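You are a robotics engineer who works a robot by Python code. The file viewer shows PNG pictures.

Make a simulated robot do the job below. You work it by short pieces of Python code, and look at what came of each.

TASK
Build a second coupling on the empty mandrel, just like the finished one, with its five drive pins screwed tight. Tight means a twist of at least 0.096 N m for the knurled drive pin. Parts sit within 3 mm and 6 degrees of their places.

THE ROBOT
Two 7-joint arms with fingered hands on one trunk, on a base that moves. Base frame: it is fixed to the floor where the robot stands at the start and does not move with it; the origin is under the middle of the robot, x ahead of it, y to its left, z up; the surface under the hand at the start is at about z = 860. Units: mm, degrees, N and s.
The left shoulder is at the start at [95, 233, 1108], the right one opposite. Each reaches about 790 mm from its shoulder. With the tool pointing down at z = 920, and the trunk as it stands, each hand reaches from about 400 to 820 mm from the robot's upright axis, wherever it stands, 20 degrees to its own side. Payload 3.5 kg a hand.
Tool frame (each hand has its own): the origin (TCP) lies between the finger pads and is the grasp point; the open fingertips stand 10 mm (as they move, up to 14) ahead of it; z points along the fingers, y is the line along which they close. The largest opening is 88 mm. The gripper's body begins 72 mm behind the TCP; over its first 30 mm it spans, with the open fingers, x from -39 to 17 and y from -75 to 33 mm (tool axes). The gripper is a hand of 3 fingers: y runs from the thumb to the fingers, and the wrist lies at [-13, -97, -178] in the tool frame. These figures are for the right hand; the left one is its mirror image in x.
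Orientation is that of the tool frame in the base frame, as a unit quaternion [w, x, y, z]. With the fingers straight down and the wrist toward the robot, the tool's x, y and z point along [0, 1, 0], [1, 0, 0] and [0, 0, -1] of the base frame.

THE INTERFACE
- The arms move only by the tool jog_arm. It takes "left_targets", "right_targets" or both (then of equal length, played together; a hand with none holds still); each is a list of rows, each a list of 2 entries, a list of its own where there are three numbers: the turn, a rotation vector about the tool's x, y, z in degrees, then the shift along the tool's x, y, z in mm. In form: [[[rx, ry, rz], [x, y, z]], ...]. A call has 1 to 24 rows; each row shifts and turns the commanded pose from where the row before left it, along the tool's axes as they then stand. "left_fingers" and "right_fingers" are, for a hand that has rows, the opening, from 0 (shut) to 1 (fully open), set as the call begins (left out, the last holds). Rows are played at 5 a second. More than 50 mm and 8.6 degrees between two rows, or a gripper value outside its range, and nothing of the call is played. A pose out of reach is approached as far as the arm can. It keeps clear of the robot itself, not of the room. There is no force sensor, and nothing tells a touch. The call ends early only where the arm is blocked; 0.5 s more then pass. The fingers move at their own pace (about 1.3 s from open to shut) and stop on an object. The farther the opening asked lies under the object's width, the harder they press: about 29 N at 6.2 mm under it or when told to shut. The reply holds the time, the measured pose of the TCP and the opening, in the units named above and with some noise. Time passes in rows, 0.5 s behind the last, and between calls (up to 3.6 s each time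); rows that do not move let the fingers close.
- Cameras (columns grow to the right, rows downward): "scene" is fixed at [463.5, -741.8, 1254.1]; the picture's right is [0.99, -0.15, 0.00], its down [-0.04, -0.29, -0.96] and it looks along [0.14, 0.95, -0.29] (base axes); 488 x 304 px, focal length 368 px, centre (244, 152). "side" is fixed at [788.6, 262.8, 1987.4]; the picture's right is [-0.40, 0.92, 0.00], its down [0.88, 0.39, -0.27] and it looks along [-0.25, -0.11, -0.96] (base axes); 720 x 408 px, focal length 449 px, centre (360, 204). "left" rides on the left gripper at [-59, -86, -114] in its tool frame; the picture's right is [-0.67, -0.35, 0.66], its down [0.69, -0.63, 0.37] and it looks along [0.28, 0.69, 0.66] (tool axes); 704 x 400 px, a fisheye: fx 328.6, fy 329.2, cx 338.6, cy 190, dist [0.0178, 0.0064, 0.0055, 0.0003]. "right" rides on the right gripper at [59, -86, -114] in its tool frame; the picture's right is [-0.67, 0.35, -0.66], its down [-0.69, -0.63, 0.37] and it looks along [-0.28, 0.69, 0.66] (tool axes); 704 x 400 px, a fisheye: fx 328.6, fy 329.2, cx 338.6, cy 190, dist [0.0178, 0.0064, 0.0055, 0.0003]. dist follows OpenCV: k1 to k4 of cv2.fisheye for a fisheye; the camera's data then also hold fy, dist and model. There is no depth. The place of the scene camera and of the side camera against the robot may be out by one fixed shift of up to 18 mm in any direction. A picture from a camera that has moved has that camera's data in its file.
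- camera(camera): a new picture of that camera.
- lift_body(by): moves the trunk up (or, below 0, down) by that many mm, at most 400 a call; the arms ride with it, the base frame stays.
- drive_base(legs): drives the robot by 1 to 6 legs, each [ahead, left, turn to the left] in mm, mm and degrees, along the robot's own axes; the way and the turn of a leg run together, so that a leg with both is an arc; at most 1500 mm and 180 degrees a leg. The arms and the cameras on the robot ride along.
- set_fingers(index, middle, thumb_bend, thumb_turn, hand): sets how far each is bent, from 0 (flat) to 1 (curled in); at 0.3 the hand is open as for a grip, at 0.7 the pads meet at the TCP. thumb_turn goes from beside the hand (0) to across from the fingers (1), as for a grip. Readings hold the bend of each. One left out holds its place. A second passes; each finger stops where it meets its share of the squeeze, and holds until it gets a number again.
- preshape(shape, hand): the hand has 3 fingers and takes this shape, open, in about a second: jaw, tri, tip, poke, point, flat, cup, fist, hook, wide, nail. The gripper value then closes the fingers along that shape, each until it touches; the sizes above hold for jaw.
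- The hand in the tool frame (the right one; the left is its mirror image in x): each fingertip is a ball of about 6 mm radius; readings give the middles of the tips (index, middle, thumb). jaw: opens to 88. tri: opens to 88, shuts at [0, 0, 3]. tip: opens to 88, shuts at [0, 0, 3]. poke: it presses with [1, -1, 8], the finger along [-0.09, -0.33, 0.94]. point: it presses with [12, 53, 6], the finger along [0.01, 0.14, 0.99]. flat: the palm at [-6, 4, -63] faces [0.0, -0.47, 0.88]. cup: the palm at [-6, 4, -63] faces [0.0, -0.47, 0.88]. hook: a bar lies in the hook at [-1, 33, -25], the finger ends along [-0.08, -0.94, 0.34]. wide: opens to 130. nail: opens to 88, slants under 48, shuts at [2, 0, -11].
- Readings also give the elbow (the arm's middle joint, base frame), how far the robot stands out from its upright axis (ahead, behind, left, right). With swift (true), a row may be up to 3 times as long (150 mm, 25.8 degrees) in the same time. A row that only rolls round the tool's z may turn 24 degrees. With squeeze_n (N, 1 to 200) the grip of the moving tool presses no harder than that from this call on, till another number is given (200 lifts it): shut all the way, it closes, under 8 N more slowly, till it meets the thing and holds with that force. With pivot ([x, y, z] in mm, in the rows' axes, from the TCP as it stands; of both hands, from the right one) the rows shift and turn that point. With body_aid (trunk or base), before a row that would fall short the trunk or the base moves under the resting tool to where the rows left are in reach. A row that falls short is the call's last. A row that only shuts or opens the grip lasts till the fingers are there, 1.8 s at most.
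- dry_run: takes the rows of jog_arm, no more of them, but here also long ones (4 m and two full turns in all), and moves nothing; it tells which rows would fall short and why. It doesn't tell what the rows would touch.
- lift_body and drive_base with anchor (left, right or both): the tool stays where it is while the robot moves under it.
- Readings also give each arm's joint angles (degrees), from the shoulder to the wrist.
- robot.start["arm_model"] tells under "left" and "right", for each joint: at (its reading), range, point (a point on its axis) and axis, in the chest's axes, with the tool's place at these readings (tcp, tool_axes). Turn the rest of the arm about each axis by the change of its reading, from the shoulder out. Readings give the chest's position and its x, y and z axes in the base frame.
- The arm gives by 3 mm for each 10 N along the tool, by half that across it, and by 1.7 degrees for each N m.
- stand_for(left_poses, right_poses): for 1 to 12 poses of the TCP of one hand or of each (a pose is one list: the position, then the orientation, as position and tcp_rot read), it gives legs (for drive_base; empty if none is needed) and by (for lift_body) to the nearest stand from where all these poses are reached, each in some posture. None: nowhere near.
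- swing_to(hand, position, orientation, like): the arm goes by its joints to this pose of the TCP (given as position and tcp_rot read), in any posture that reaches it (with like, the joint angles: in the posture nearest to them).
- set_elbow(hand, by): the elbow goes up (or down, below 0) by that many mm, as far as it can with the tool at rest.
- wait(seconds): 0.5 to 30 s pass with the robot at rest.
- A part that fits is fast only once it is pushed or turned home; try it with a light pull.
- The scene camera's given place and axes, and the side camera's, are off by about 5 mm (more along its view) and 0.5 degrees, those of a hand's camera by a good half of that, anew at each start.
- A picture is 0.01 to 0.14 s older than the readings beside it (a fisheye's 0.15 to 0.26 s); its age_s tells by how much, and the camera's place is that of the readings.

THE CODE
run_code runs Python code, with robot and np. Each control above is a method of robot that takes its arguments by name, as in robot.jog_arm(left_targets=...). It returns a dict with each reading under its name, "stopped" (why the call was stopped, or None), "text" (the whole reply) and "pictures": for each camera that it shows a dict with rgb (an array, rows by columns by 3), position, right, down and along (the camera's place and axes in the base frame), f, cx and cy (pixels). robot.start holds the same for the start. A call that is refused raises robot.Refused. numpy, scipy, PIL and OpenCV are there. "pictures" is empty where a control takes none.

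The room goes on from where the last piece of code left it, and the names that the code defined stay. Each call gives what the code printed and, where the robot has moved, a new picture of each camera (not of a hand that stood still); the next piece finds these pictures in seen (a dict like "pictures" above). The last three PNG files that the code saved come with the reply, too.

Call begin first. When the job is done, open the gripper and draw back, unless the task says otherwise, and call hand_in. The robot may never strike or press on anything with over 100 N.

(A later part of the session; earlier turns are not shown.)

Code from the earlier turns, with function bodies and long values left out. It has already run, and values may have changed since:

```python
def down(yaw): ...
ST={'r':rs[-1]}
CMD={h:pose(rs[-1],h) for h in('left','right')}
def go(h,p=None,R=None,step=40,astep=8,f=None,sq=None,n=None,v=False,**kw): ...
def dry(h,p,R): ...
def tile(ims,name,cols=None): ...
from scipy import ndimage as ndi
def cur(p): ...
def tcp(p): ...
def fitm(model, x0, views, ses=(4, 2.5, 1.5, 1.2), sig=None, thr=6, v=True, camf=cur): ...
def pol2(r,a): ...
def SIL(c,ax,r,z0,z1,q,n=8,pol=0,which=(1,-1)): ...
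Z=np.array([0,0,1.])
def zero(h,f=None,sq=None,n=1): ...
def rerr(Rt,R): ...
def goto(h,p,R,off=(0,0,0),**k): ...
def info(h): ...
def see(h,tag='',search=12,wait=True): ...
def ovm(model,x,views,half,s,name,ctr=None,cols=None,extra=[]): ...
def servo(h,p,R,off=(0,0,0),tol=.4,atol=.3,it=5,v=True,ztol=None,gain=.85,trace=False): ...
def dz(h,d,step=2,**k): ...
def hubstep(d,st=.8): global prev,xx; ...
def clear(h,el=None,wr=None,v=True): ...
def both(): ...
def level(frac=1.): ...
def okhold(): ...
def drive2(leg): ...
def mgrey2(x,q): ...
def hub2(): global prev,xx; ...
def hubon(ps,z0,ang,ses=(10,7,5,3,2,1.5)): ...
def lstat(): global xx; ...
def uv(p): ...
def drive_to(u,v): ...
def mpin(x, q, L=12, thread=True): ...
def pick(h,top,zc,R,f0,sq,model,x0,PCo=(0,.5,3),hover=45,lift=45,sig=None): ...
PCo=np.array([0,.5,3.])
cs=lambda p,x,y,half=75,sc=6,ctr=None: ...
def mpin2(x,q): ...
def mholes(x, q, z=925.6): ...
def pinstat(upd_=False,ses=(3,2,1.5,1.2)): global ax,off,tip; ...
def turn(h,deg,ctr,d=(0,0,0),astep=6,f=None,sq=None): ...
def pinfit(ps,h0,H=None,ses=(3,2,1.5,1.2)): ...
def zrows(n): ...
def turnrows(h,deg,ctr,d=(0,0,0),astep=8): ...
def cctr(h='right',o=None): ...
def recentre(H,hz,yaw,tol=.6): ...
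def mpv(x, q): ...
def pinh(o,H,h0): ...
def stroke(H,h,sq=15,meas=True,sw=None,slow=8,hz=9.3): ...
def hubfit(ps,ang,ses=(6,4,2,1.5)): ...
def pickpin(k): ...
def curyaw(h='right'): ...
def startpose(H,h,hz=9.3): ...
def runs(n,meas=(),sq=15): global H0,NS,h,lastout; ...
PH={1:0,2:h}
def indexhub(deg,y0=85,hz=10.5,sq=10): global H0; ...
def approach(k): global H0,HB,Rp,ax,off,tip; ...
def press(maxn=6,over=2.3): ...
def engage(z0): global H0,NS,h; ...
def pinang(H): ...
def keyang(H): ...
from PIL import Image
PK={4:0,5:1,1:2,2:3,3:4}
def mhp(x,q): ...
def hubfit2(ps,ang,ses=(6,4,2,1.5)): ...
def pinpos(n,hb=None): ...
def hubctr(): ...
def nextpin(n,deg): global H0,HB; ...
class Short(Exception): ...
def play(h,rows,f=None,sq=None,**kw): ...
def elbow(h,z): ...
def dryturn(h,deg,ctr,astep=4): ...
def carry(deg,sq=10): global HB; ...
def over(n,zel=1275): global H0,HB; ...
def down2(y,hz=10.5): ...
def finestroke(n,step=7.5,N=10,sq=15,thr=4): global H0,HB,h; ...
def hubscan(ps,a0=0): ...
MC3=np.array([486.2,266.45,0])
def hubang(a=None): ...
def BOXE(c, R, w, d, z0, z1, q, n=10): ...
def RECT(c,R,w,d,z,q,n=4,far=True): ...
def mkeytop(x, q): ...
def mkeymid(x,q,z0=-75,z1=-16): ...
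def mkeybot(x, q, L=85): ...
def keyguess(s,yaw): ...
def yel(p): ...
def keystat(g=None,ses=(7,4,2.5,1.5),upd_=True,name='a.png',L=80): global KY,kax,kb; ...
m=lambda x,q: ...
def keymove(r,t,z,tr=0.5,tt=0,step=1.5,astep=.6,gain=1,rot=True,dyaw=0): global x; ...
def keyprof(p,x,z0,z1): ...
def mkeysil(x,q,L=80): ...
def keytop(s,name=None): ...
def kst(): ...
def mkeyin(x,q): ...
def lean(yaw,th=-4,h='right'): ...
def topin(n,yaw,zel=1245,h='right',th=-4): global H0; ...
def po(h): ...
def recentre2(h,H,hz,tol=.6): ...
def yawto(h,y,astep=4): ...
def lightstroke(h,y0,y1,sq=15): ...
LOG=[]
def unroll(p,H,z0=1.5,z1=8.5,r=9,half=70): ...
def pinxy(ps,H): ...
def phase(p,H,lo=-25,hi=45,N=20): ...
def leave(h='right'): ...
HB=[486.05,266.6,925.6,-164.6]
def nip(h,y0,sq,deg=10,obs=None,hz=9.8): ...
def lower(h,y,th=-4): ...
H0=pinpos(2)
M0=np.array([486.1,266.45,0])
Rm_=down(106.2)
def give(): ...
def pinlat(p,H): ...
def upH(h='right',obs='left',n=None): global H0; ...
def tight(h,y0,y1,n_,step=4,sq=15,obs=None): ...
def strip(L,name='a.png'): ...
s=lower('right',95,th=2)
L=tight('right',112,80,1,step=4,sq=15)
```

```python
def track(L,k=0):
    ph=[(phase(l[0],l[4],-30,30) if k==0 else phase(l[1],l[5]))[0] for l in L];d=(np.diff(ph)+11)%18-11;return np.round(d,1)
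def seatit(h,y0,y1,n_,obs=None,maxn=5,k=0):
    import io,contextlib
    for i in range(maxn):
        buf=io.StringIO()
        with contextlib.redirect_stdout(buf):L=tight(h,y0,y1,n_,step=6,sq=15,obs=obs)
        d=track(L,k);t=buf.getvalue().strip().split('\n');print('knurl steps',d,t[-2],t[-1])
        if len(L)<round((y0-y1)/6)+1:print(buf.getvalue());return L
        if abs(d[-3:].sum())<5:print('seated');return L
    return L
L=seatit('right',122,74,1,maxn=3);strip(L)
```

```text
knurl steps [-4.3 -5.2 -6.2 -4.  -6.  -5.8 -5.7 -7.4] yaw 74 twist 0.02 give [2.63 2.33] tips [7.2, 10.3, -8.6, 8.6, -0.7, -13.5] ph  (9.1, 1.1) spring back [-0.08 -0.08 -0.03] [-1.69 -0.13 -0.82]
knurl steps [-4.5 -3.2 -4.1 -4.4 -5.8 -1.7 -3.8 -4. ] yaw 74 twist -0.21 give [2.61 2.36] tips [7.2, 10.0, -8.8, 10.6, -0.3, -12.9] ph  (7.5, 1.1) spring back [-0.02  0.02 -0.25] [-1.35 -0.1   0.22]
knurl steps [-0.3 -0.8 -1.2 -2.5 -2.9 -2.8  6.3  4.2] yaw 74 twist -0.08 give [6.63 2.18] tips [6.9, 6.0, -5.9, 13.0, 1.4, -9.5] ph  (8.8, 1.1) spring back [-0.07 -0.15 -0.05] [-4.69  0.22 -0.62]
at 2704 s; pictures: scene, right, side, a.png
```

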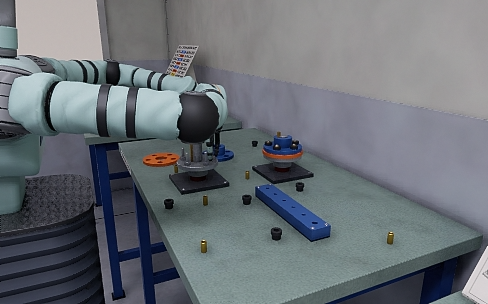

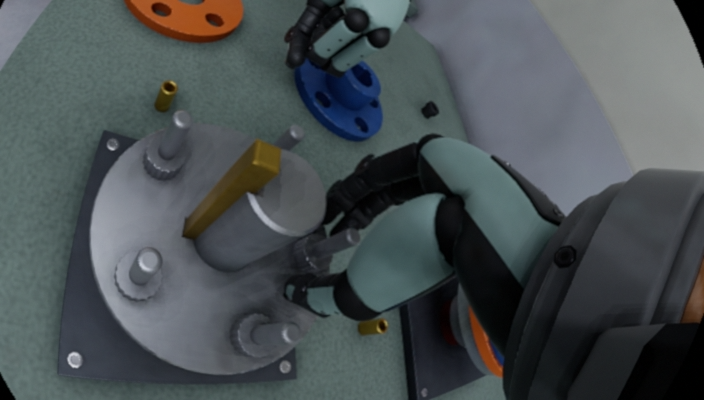

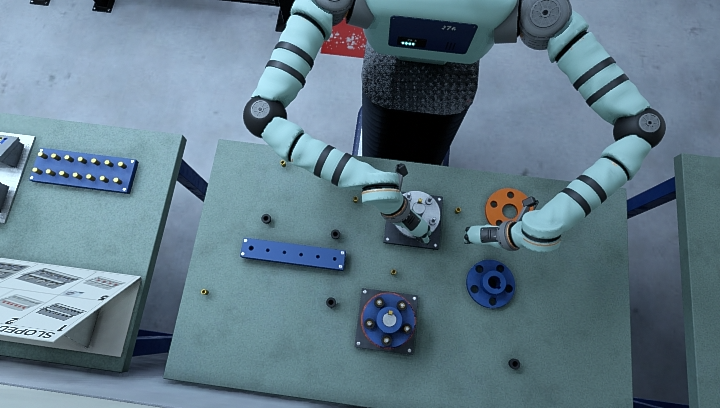

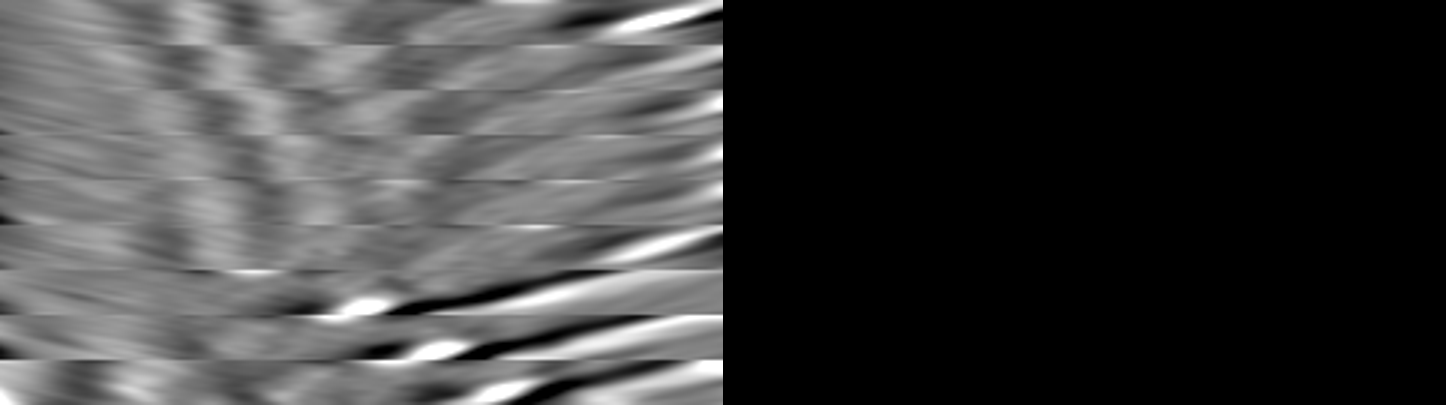

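```python
def nip(h,y0,sq,deg=10,obs=None,hz=9.6):
    yawto(h,y0);e=recentre2(h,H0,hz)
    zero(h,.2,sq,n=2)
    play(h,zrows(4)+turnrows(h,-deg,cctr(h,po(h)),astep=2.5),0,sq)
    tp=np.array(ST['r'][h+'_fingertips'])
    zero(h,.33,sq,n=4);s2=see(h);o=see(obs,wait=False) if obs else None
    Hs=pinlat(s2,H0);Ho=pinlat(o,H0) if obs else None
    ok=abs(tp[2,1]+11.5)<3 and abs(tp[0,1]-tp[1,1])<5 and abs(tp[2,0])<4
    print('sq',sq,'tips',tp[:,:2].ravel().tolist(),'ph',phase(o,Ho) if obs else '',phase(s2,Hs,-30,30),'' if ok else 'ODD GRIP')
    return (s2,o,curyaw(h),ok,Hs,Ho)
upH(n=1);L=[]
for sq in(20,20,20,20,24,24):
    L.append(nip('right',105,sq))
    if not L[-1][3]:upH(n=1)
strip(L)
```

```text
hub [ 486.47  266.3   925.84 -166.92]
sq 20 tips [7.0, 10.5, -8.3, 11.8, -3.3, -11.0] ph  (8.1, 0.7) 
sq 20 tips [7.4, 9.9, -6.9, 12.4, -1.1, -10.1] ph  (7.7, 0.6) 
sq 20 tips [7.8, 10.6, -7.7, 13.1, -1.1, -10.0] ph  (8.4, 0.6) 
sq 20 tips [7.5, 10.8, -6.4, 13.5, -2.4, -10.6] ph  (9.2, 0.7) 
sq 24 tips [7.0, 9.3, -6.7, 11.9, -0.8, -10.2] ph  (7.6, 0.7) 
sq 24 tips [7.4, 11.0, -8.2, 11.7, -2.0, -10.1] ph  (8.4, 0.9)
at 2755 s; pictures: scene, right, side, a.png
```

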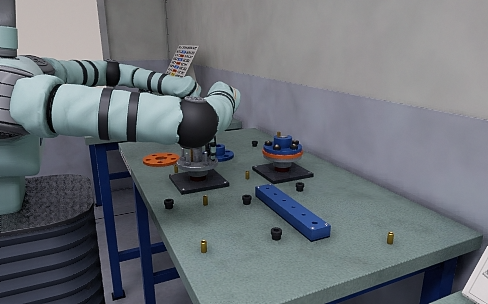

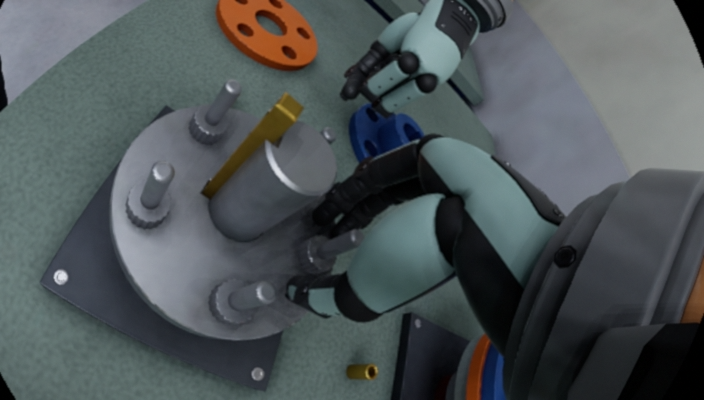

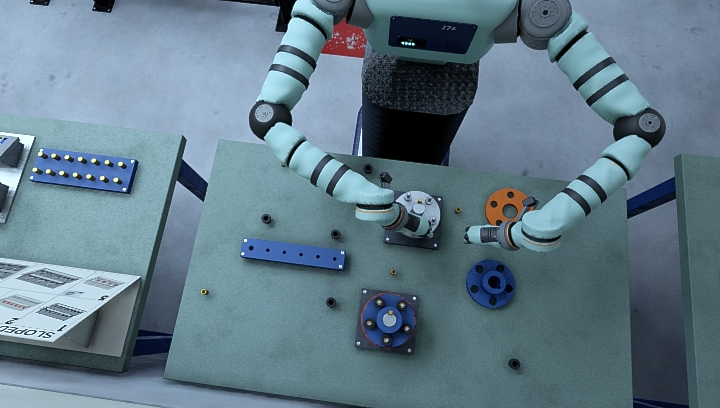

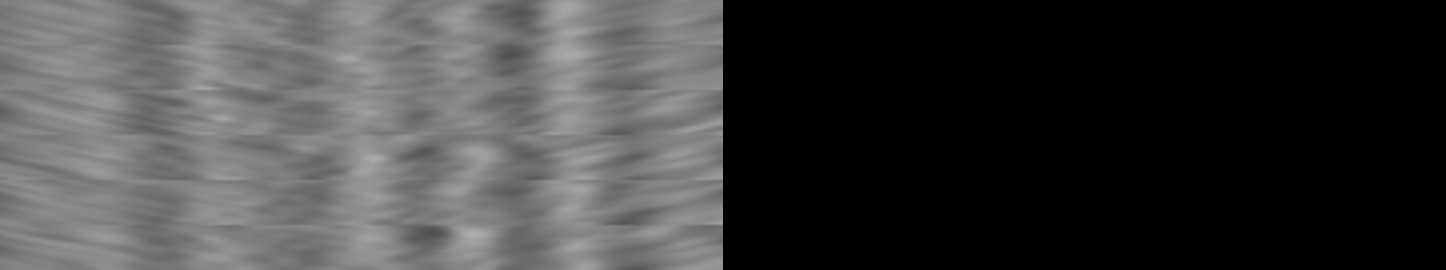

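```python
PH[1]=.05
leave();s=topin(5,45,th=2);clear('right');upH(n=5);s=lower('right',45,th=2);clear('right');upH(n=5)
L=seatit('right',60,18,5,maxn=3);strip(L)
```

```text
right w 27.2 tips [[7.5, 20.1, 3.7], [-6.7, 19.7, 2.8], [0.1, -21.3, 3.5]] q [99.3, 51.5, -79.5, 114.4, 86.3, -72.8, 85.4] elbow [464.5, -141.7, 1226.0]
servo right 1 e [ 0.34  0.18 -0.53] w [-0.07 -0.17  0.  ] n 142
right elbow [ 468.5 -141.5 1201.2] clear [(99, 'cam', 'key'), (111, 'cam', 'hubpins'), (112, 'cam', 'mandrel'), (144, 'fore', 'key')]
hub [ 486.33  266.4   925.86 -166.4 ]
servo right 2 e [ 0.06  0.02 -0.13] w [-0.08 -0.17 -0.  ] n 108
right w 27.2 tips [[7.5, 20.1, 3.7], [-6.7, 19.7, 2.8], [0.1, -21.3, 3.5]] q [90.9, 48.0, -83.6, 113.4, 72.5, -68.5, 88.1] elbow [470.8, -136.9, 1177.3]
right elbow [ 470.8 -136.9 1177.3] clear [(74, 'cam', 'key'), (79, 'cam', 'hubpins'), (87, 'cam', 'mandrel'), (118, 'fore', 'key')]
hub [ 486.29  266.42  925.84 -166.38]
knurl steps [-2.2 -5.4 -3.4  1.5 -5.4 -2.6 -3.1] yaw 18 twist -0.02 give [ 1.95 -0.78] tips [6.1, 10.1, -8.5, 11.2, -1.4, -11.3] ph  (16.7, 0.7) spring back [-0.04 -0.01 -0.18] [-1.16  0.5  -0.45]
knurl steps [ 1.6 -0.2  1.3 -3.3 -6.7] yaw 30 twist 0.20 give [6.14 0.82] tips [6.2, 6.6, -7.9, 10.7, 9.5, -1.3] ph  (6.3, 0.9) spring back [-0.15 -0.02 -0.14] [-4.49 -1.48  0.49]
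yaw 60 twist 0.26 give [2.74 1.74] tips [7.8, 8.7, -7.1, 11.1, 0.3, -11.5] ph  (13.6, 0.6)
yaw 54 twist 0.06 give [3.17 1.43] tips [7.5, 10.2, -6.3, 12.1, -0.6, -12.5] ph  (15.2, 0.4)
yaw 48 twist -0.25 give [3.3  1.17] tips [7.5, 10.2, -6.3, 12.1, -1.8, -11.0] ph  (15.0, 0.4)
yaw 42 twist -0.04 give [3.37 0.58] tips [7.4, 9.2, -6.3, 12.1, -0.8, -12.9] ph  (16.3, 0.7)
yaw 36 twist -0.20 give [3.53 0.05] tips [7.7, 9.1, -6.3, 12.1, -0.8, -12.9] ph  (13.0, 0.5)
yaw 30 twist 0.20 give [6.14 0.82] tips [6.2, 6.6, -7.9, 10.7, 9.5, -1.3] ph  (6.3, 0.9)
spring back [-0.15 -0.02 -0.14] [-4.49 -1.48  0.49]
at 2806 s; pictures: scene, right, side, a.png
```

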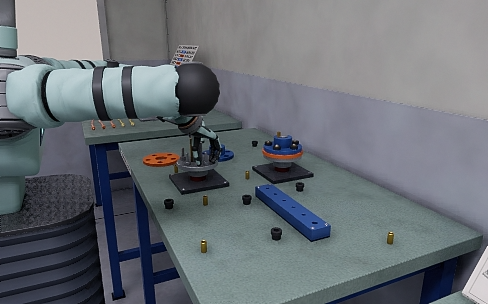

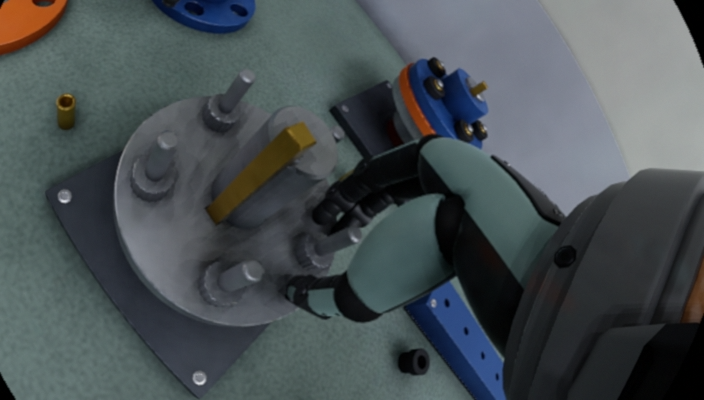

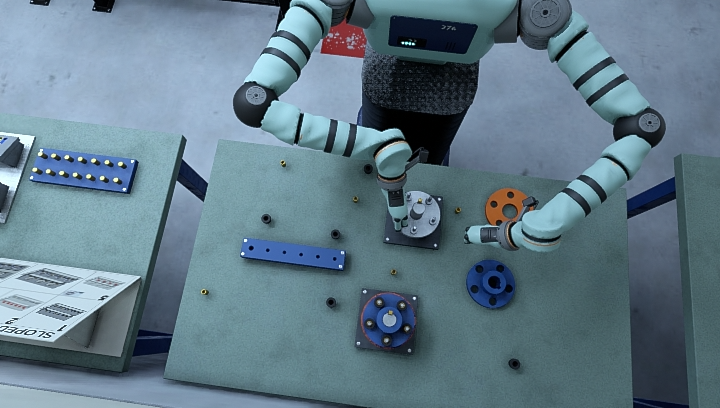

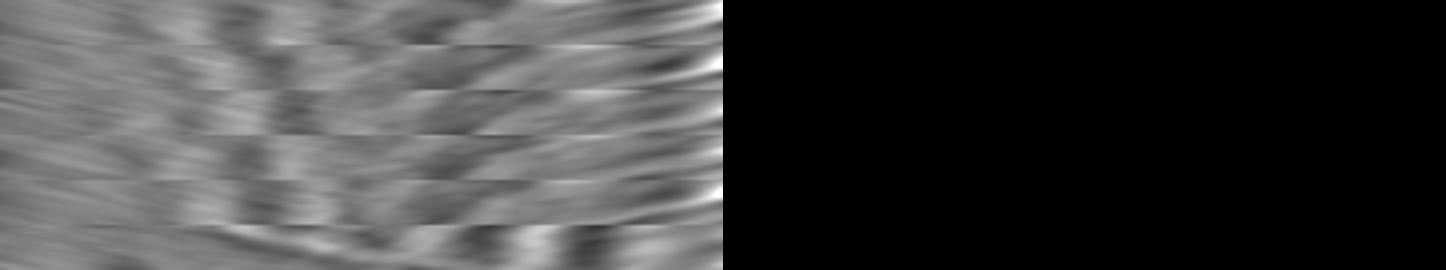

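```python
upH(n=5);L=[]
for sq in(20,20,20,20,24,24):
    L.append(nip('right',45,sq))
    if not L[-1][3]:upH(n=5)
strip(L)
```

```text
hub [ 486.25  266.33  925.83 -166.71]
sq 20 tips [9.8, 9.0, -8.3, 10.9, -1.9, -10.7] ph  (3.4, 1.0) 
sq 20 tips [6.9, 10.2, -7.3, 12.0, -3.0, -11.0] ph  (3.9, 1.3) 
sq 20 tips [7.0, 8.9, -5.9, 13.1, -2.8, -10.6] ph  (3.5, 1.1) 
sq 20 tips [8.0, 10.9, -8.0, 11.9, -1.1, -12.0] ph  (3.7, 0.9) 
sq 24 tips [8.3, 9.7, -10.2, 11.5, -1.6, -10.0] ph  (3.9, 1.3) 
sq 24 tips [10.1, 5.6, -10.0, 12.3, -1.9, -9.3] ph  (4.7, 1.4) ODD GRIP
hub [ 486.39  266.45  925.82 -165.88]
at 2860 s; pictures: scene, right, side, a.png
```

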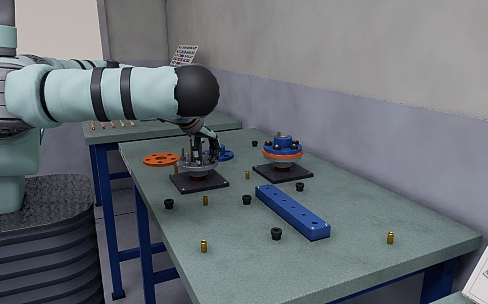

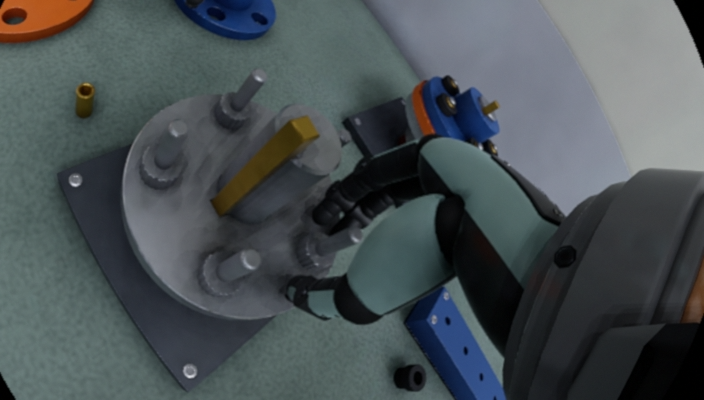

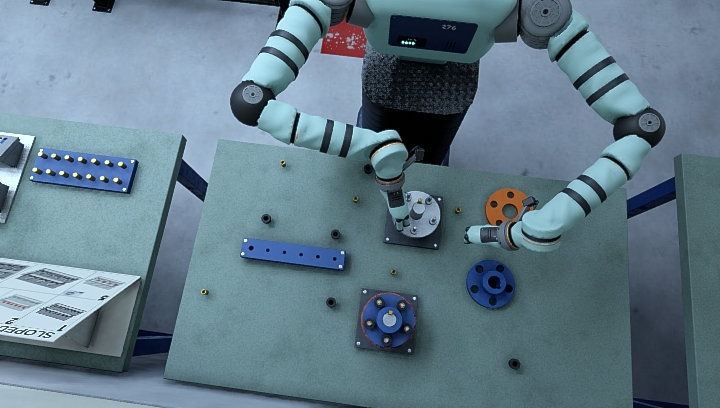

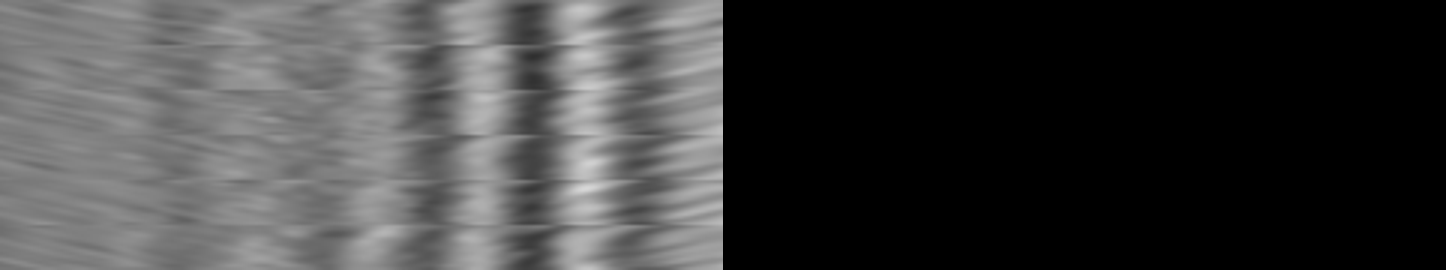

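```python
nip('right',45,21);PH[5]=.05
leave()
H0=pinpos(4);goto('right',H0+[0,0,92],lean(90,-5),PCo,step=10,astep=4);info('right')
if ST['r']['right_elbow'][2]>1250:elbow('right',1210)
R=lean(150,-5);print(dry('right',H0+[0,0,90]-R@PCo,R))
s=topin(4,140,zel=1180,th=-5);clear('right');print(ST['r']['right joints allow a turn about the tool\'s z of'] if 0 else [l for l in ST['r']['text'].split('\n') if 'allow' in l]);upH(n=4)
```

```text
sq 21 tips [8.2, 11.9, -7.4, 11.7, -2.4, -11.0] ph  (3.6, 1.2) 
right w 29.2 tips [[7.1, 20.3, 3.2], [-7.0, 19.1, 2.5], [0.3, -20.6, 1.8]] q [93.7, 52.3, -72.0, 115.9, 100.7, -62.0, 29.2] elbow [467.5, -155.7, 1202.3]
every row is in reach
right fingertips at the last pose, as now bent (base frame): [[434.0, 238.0, 1013.0], [441.0, 250.0, 1015.0], [473.0, 224.0, 1015.0]]
right w 29.2 tips [[7.1, 20.3, 3.2], [-7.0, 19.1, 2.5], [0.3, -20.6, 1.8]] q [87.2, 42.2, -62.3, 94.3, 141.7, -86.5, -33.1] elbow [472.8, -109.4, 1158.3]
servo right 2 e [-0.33 -0.39 -0.02] w [ 0.22  0.05 -0.09] n 91
right elbow [ 470.4 -114.1 1139. ] clear [(125, 'cam', 'hubpins'), (134, 'cam', 'key'), (138, 'cam', 'mandrel'), (143, 'fore', 'key')]
[]
hub [ 486.42  266.28  925.81 -166.03]
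at 2883 s; pictures: scene, right, side
```

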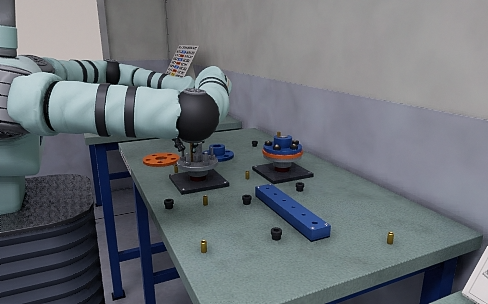

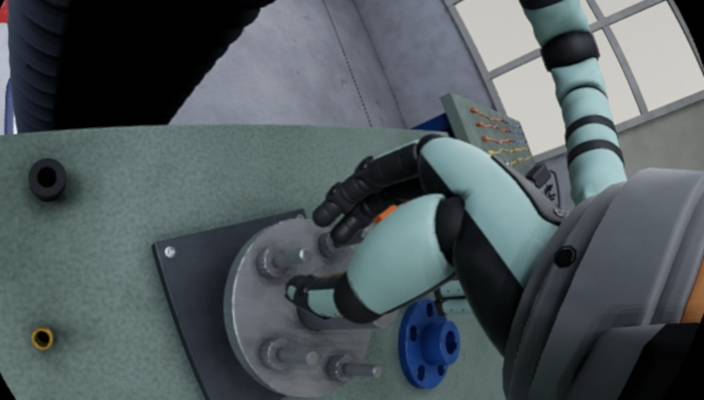

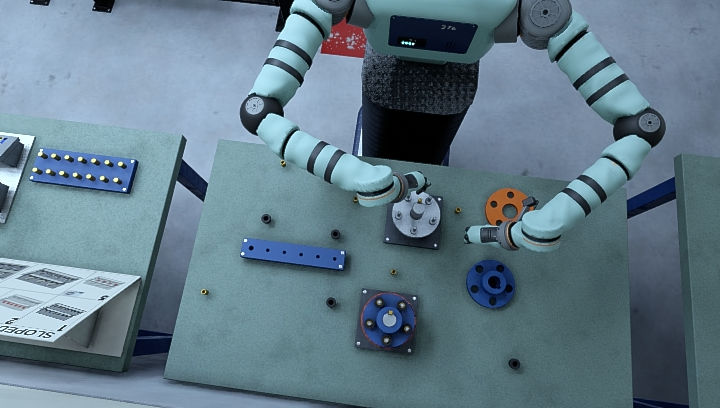

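```python
s=lower('right',140,th=-5);clear('right');upH(n=4)
L=seatit('right',151,127,4,maxn=4);strip(L);info('right')
```

```text
servo right 3 e [-0.96  0.08  0.3 ] w [ 0.29  0.05 -0.07] n 79
right w 29.2 tips [[7.1, 20.3, 3.2], [-7.0, 19.1, 2.5], [0.3, -20.6, 1.8]] q [78.9, 39.5, -65.1, 92.8, 132.9, -81.9, -39.7] elbow [466.5, -111.5, 1115.1]
right elbow [ 466.5 -111.5 1115.1] clear [(97, 'cam', 'hubpins'), (113, 'fore', 'key'), (115, 'fore', 'hubpins'), (115, 'fore', 'mandrel')]
hub [ 486.35  266.52  925.84 -166.05]
knurl steps [-0.3  0.2 -2.  -2.3] yaw 127 twist -0.08 give [0.32 3.55] tips [8.3, 10.8, -8.8, 11.0, -0.7, -10.9] ph  (14.8, 1.9) spring back [-0.01 -0.09 -0.21] [-0.64 -0.48 -0.28]
seated
right w 29.3 tips [[8.4, 19.5, 2.5], [-8.1, 20.0, 4.0], [-0.5, -20.8, 2.0]] q [77.9, 42.8, -65.5, 99.2, 122.9, -72.4, -27.2] elbow [466.4, -132.0, 1118.4]
at 2903 s; pictures: scene, right, side, a.png
```

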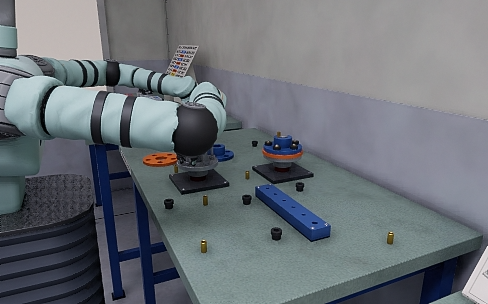

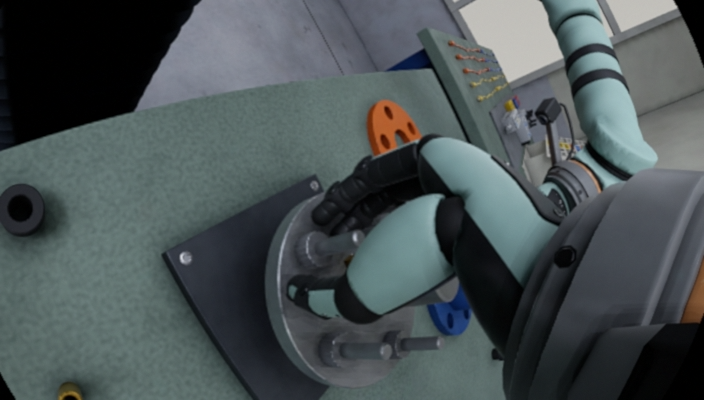

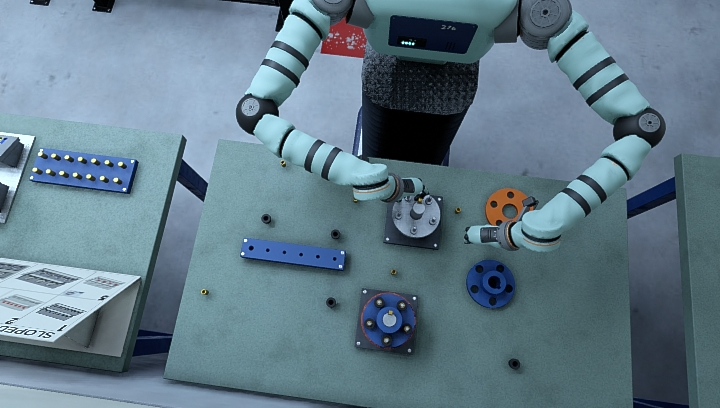

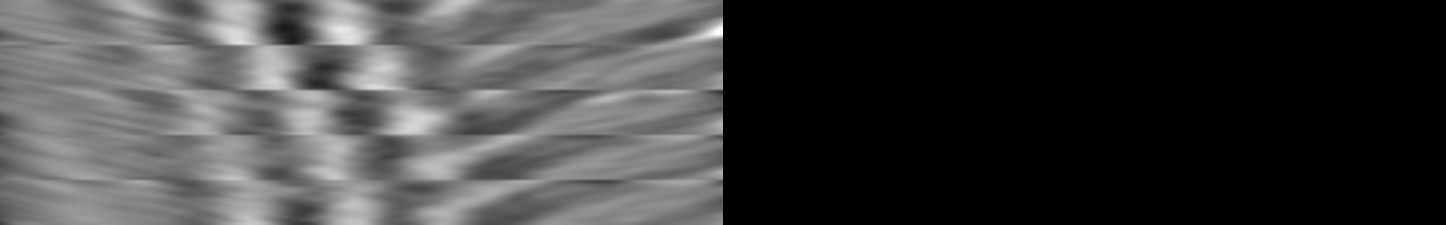

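```python
def nip(h,y0,sq,deg=24,obs=None,hz=9.6,astep=3):
    yawto(h,y0);e=recentre2(h,H0,hz)
    zero(h,.2,sq,n=2)
    play(h,zrows(4)+turnrows(h,-deg,cctr(h,po(h)),astep=astep),0,sq)
    tp=np.array(ST['r'][h+'_fingertips'])
    zero(h,.33,sq,n=4);return ph(h,obs,sq,tp)
def ph(h,obs=None,sq=0,tp=None):
    s2=see(h);o=see(obs,wait=False) if obs else None
    Hs=pinlat(s2,H0);Ho=pinlat(o,H0) if obs else None
    ok=tp is None or(abs(tp[2,1]+11.5)<3 and abs(tp[0,1]-tp[1,1])<6 and abs(tp[2,0])<4.5)
    print('sq',sq,'tips',None if tp is None else tp[:,:2].ravel().tolist(),'ph',phase(o,Ho) if obs else '',phase(s2,Hs,-30,45),'' if ok else 'ODD GRIP')
    return (s2,o,curyaw(h),ok,Hs,Ho)
L=[ph('right')]
for sq in(15,15,18,18,21):
    L.append(nip('right',151,sq))
    if not L[-1][3]:upH(n=4)
strip(L)
```

```text
sq 0 tips None ph  (15.3, 1.3) 
sq 15 tips [7.1, 10.6, -7.2, 12.1, -2.4, -12.2] ph  (14.7, 1.0) 
sq 15 tips [8.0, 11.4, -8.3, 11.8, -3.0, -11.4] ph  (16.0, 1.1) 
sq 18 tips [8.6, 12.1, -7.5, 12.1, -2.1, -10.3] ph  (15.6, 0.8) 
sq 18 tips [8.0, 9.8, -6.3, 12.3, -3.3, -11.3] ph  (15.6, 1.1) 
sq 21 tips [6.7, 10.7, -5.4, 11.4, -2.6, -11.1] ph  (15.8, 0.9)
at 2954 s; pictures: scene, side, a.png
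```

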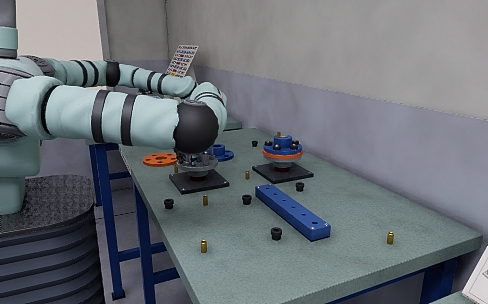

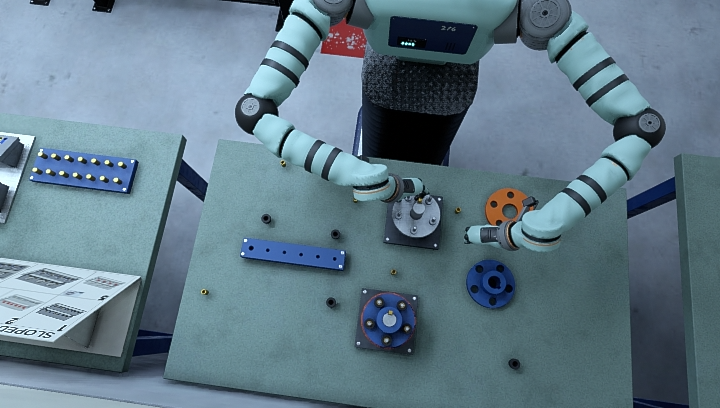

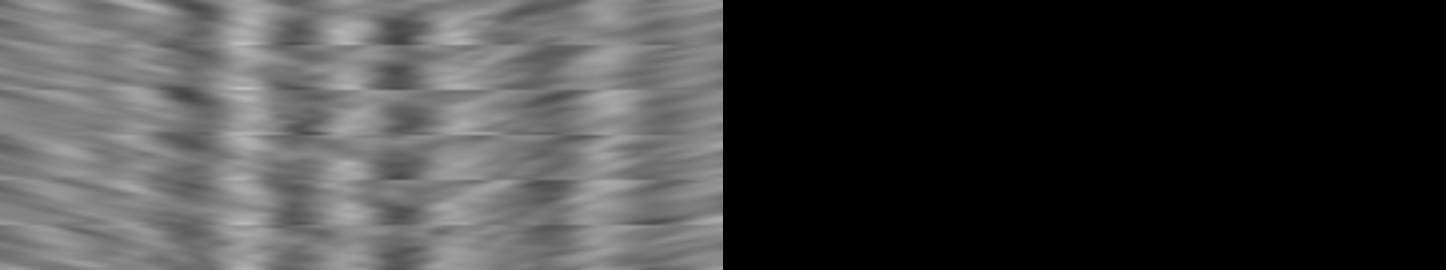

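```python
nip('right',142,22,deg=15);PH[4]=.05
def recheck(n,y1,th,obs=None):
    s=topin(n,y1,th=th);upH(n=n);s=lower('right',y1,th=th);clear('right');upH(n=n)
    L=[ph('right',obs)]
    for sq,dg in((19,24),(21,24),(21,15)):
        L.append(nip('right',y1+dg,sq,deg=dg,obs=obs))
        if not L[-1][3]:upH(n=n)
    return L
leave();L5=recheck(5,30,2);strip(L5,'a.png')
```

```text
sq 22 tips [7.3, 11.1, -7.9, 12.2, -1.6, -11.1] ph  (16.1, 0.7) 
right w 28.4 tips [[7.6, 19.2, 4.0], [-8.0, 20.1, 2.5], [-1.1, -21.6, 1.6]] q [105.7, 48.0, -85.6, 114.7, 86.6, -81.2, 108.2] elbow [462.4, -116.4, 1248.6]
servo right 3 e [-0.44  0.41 -0.35] w [0.31 0.03 0.14] n 138
hub [ 486.22  266.39  925.84 -166.53]
servo right 1 e [ 0.42 -0.46 -0.39] w [-0.16  0.08  0.13] n 106
right w 28.4 tips [[7.6, 19.2, 4.0], [-8.0, 20.1, 2.5], [-1.1, -21.6, 1.6]] q [97.3, 44.6, -90.0, 114.2, 73.1, -77.9, 112.1] elbow [469.8, -108.3, 1200.4]
right elbow [ 469.8 -108.3 1200.4] clear [(64, 'cam', 'key'), (73, 'cam', 'hubpins'), (78, 'cam', 'mandrel'), (109, 'fore', 'key')]
hub [ 486.18  266.38  925.83 -166.46]
sq 0 tips None ph  (3.2, 1.8) 
sq 19 tips [8.6, 7.8, -8.1, 11.7, -2.9, -10.8] ph  (3.3, 1.6) 
sq 21 tips [8.1, 9.6, -11.0, 10.1, -2.9, -9.3] ph  (3.4, 1.7) 
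sq 21 tips [7.4, 9.2, -7.9, 13.7, -2.5, -11.0] ph  (3.3, 2.0)
at 3014 s; pictures: scene, right, side, a.png
```

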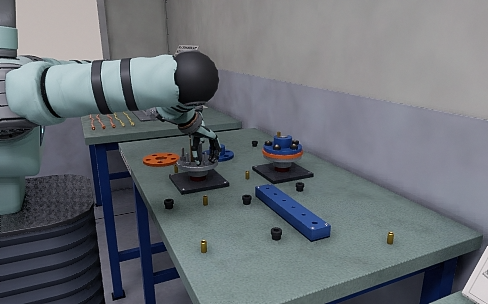

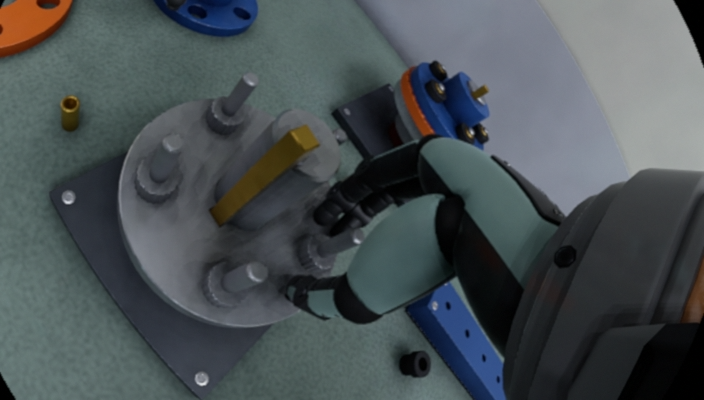

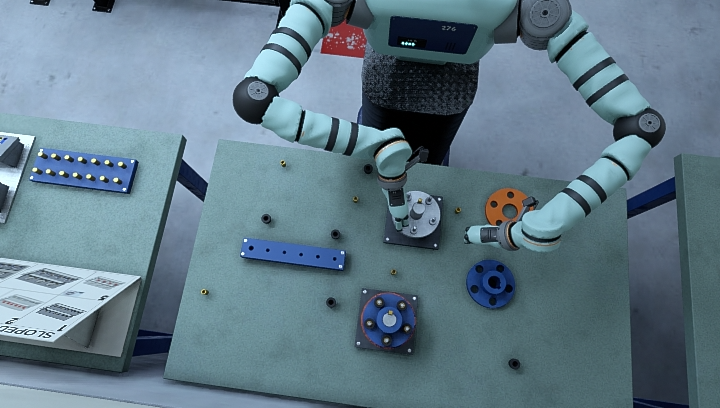

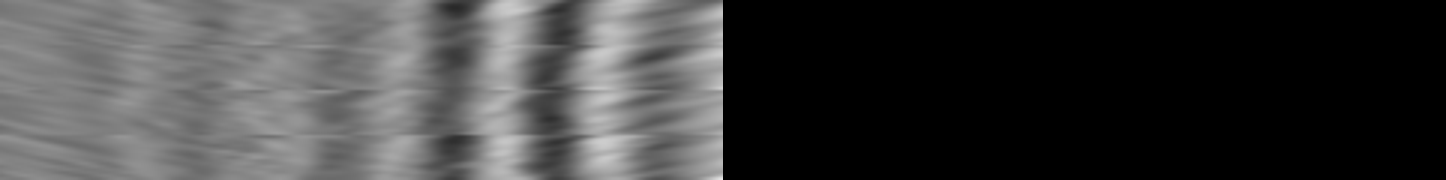

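```python
leave();L1=recheck(1,92,2);strip(L1,'a.png')
```

```text
right w 30.7 tips [[7.3, 20.2, 2.8], [-7.2, 21.8, 3.1], [0.6, -20.8, 1.9]] q [92.2, 40.7, -69.2, 87.2, 119.4, -66.8, 6.2] elbow [473.0, -94.9, 1178.0]
servo right 2 e [ 0.13 -0.09 -0.28] w [ 0.08 -0.04 -0.16] n 112
hub [ 486.25  266.49  925.93 -166.55]
servo right 2 e [0.29 0.27 0.44] w [ 0.06 -0.04 -0.17] n 84
right w 30.7 tips [[7.3, 20.2, 2.8], [-7.2, 21.8, 3.1], [0.6, -20.8, 1.9]] q [83.8, 38.4, -70.8, 86.4, 110.9, -60.8, 1.4] elbow [470.0, -101.5, 1135.2]
right elbow [ 470.  -101.5 1135.2] clear [(65, 'cam', 'key'), (69, 'cam', 'hubpins'), (71, 'cam', 'mandrel'), (114, 'fore', 'hubpins')]
hub [ 486.25  266.45  925.87 -166.55]
sq 0 tips None ph  (7.9, 0.8) 
sq 19 tips [6.2, 9.3, -8.3, 13.1, -2.4, -10.7] ph  (7.5, 0.7) 
sq 21 tips [8.7, 10.6, -6.6, 11.8, -2.7, -10.5] ph  (8.1, 0.9) 
sq 21 tips [8.4, 7.7, -7.9, 12.3, -2.8, -9.9] ph  (7.5, 0.7)
at 3064 s; pictures: scene, right, side, a.png
```

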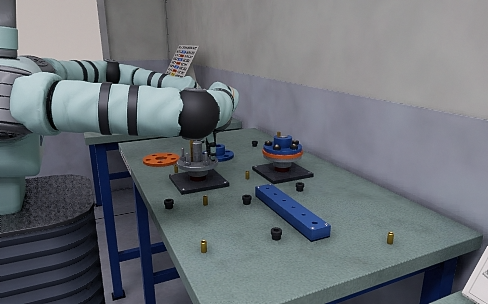

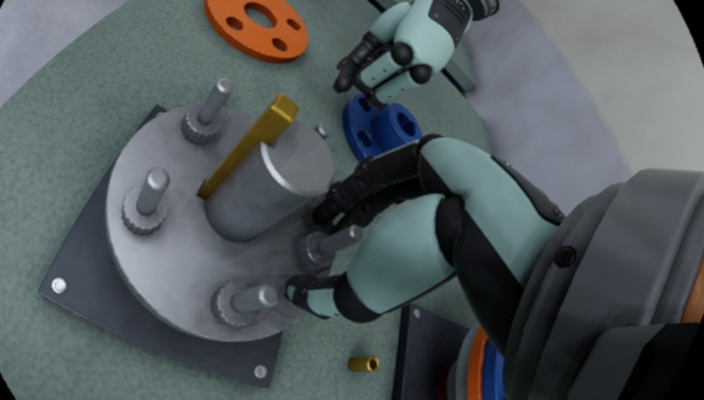

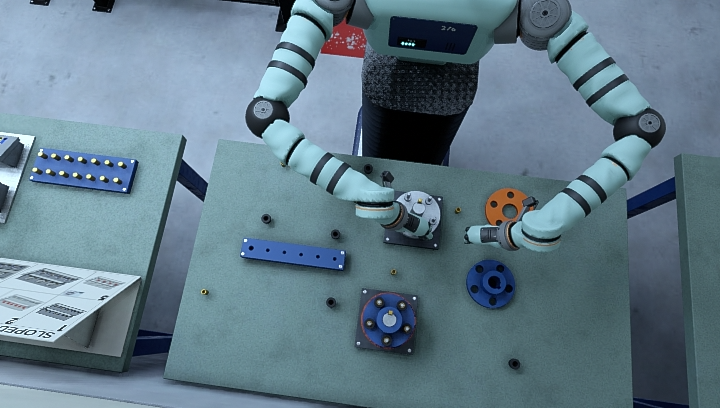

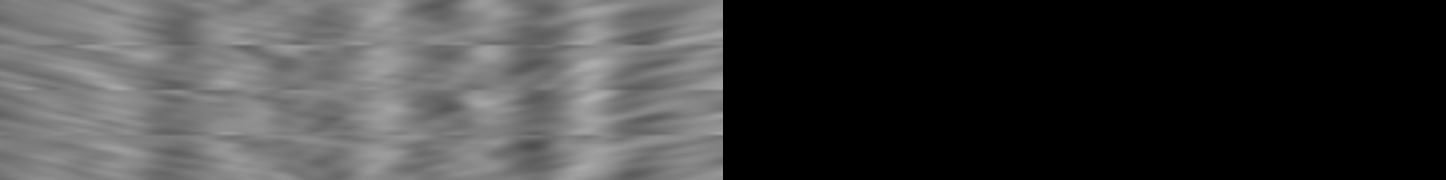

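```python
leave();L2=recheck(2,12,-4,'left');strip(L2,'b.png')
```

```text
right w 29.9 tips [[6.7, 21.9, 2.7], [-7.0, 21.2, 3.4], [1.4, -20.9, 1.5]] q [122.2, 23.5, -98.0, 94.0, 103.4, -89.4, 128.7] elbow [421.9, 24.8, 1297.1]
servo right 2 e [ 0.83  0.1  -1.34] w [0.06 0.09 0.05] n 109
hub [ 486.06  266.46  925.84 -166.25]
servo right 1 e [-0.17 -0.66  0.37] w [0.09 0.05 0.06] n 94
right w 29.9 tips [[6.7, 21.9, 2.7], [-7.0, 21.2, 3.4], [1.4, -20.9, 1.5]] q [114.7, 19.1, -102.6, 93.3, 93.2, -85.6, 133.5] elbow [432.0, 38.6, 1252.8]
right elbow [ 432.    38.6 1252.8] clear [(91, 'cam', 'hubpins'), (96, 'fore', 'key'), (105, 'cam', 'key'), (109, 'cam', 'mandrel')]
hub [ 486.11  266.66  926.02 -166.02]
sq 0 tips None ph (6.1, 0.8) (2.1, 0.9) 
sq 19 tips [8.1, 8.5, -9.7, 12.0, -2.8, -10.5] ph (7.2, 0.4) (0.3, 0.9) 
sq 21 tips [7.4, 10.1, -6.0, 12.0, -2.1, -10.8] ph (8.5, 0.5) (0.5, 0.9) 
sq 21 tips [8.5, 10.8, -8.0, 12.3, -2.4, -10.3] ph (5.7, 0.5) (0.9, 0.9)
at 3112 s; pictures: scene, right, side, b.png
```

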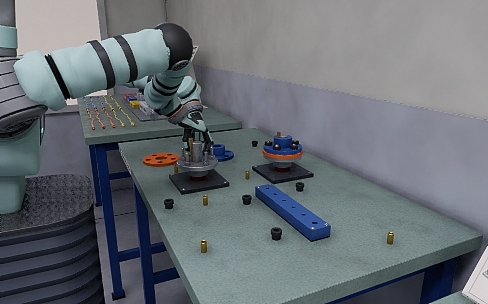

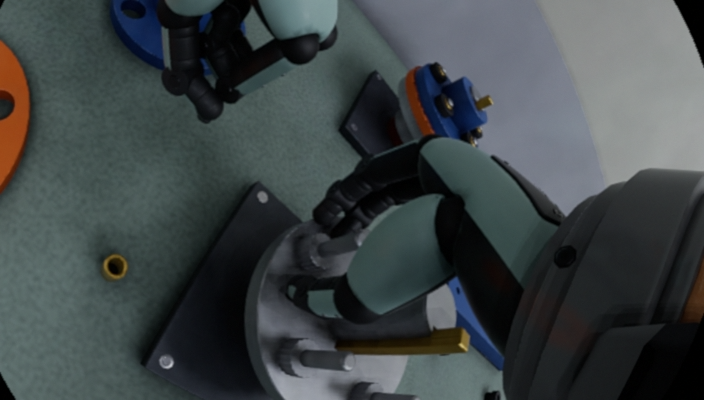

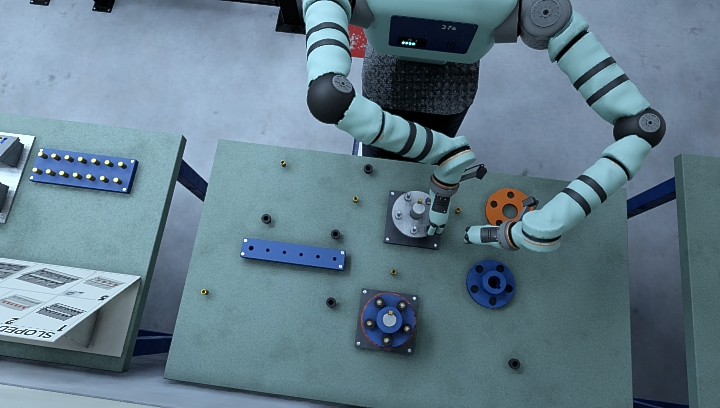

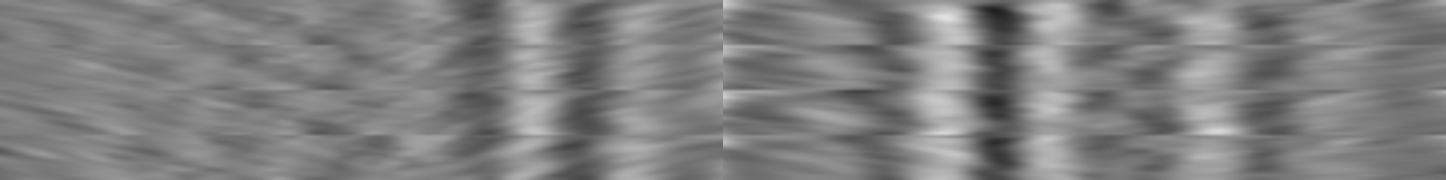

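```python
leave();L3=recheck(3,40,-4);strip(L3,'b.png')
leave();V=[]
for d,y in((-35,40),(-35,95)):
    go('right',MC3+pol2(-d,y-35)+[0,0,1012],down(y),step=10,astep=5);V.append(see('right'))
V.append(see('left',wait=False));hb=hubfit2(V,HB[3],ses=(3,2,1.5));print(hb);HB[3]=hb[3]
for n in PK:
    x=fitm(mpin,[*pinpos(n),0,0],V,ses=(2.5,1.5,1.2),sig=[.6,.6,1,.3,.3],thr=4,v=False);print(n,np.array(x[:3])-pinpos(n),x[3:])
ovm(mhp,hb,V,110,2,'a.png')
```

```text
right w 31.0 tips [[8.4, 21.3, 3.3], [-7.7, 20.4, 2.2], [-0.6, -20.9, 1.7]] q [116.4, 35.6, -91.2, 113.7, 89.3, -80.1, 110.0] elbow [445.8, -39.0, 1287.2]
servo right 3 e [-0.38  0.3  -0.12] w [-0.04 -0.07 -0.17] n 148
hub [ 486.26  266.3   925.81 -166.45]
servo right 0 e [ 0.01 -0.16 -0.36] w [-0.04 -0.06 -0.18] n 132
right w 31.0 tips [[8.4, 21.3, 3.3], [-7.7, 20.4, 2.2], [-0.6, -20.9, 1.7]] q [107.2, 31.3, -96.0, 112.8, 75.9, -78.6, 114.6] elbow [458.9, -29.0, 1231.7]
right elbow [ 458.9  -29.  1231.7] clear [(105, 'cam', 'hubpins'), (112, 'fore', 'key'), (115, 'cam', 'key'), (122, 'fore', 'hubpins')]
hub [ 486.33  266.07  925.69 -166.54]
sq 0 tips None ph  (16.8, 1.1) 
sq 19 tips [6.9, 8.4, -8.8, 10.9, -3.2, -11.4] ph  (17.2, 1.0) 
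sq 21 tips [6.7, 10.2, -7.9, 12.4, -3.4, -11.3] ph  (16.6, 1.2) 
sq 21 tips [8.0, 10.3, -7.5, 11.7, -0.6, -11.0] ph  (17.9, 0.8) 
[ 486.3   266.26  925.73 -166.61]
4 [0.02 0.09 0.62] [-0.12 -2.08]
5 [ 0.7  -0.21 -0.5 ] [ 0.65 -1.49]
1 [ 0.27 -0.21  0.41] [-0.21 -0.29]
2 [ 0.29 -0.16  0.25] [ 0.79 -0.04]
3 [0.18 0.03 0.41] [2.08 0.25]
at 3168 s; pictures: scene, right, side, b.png, a.png
```

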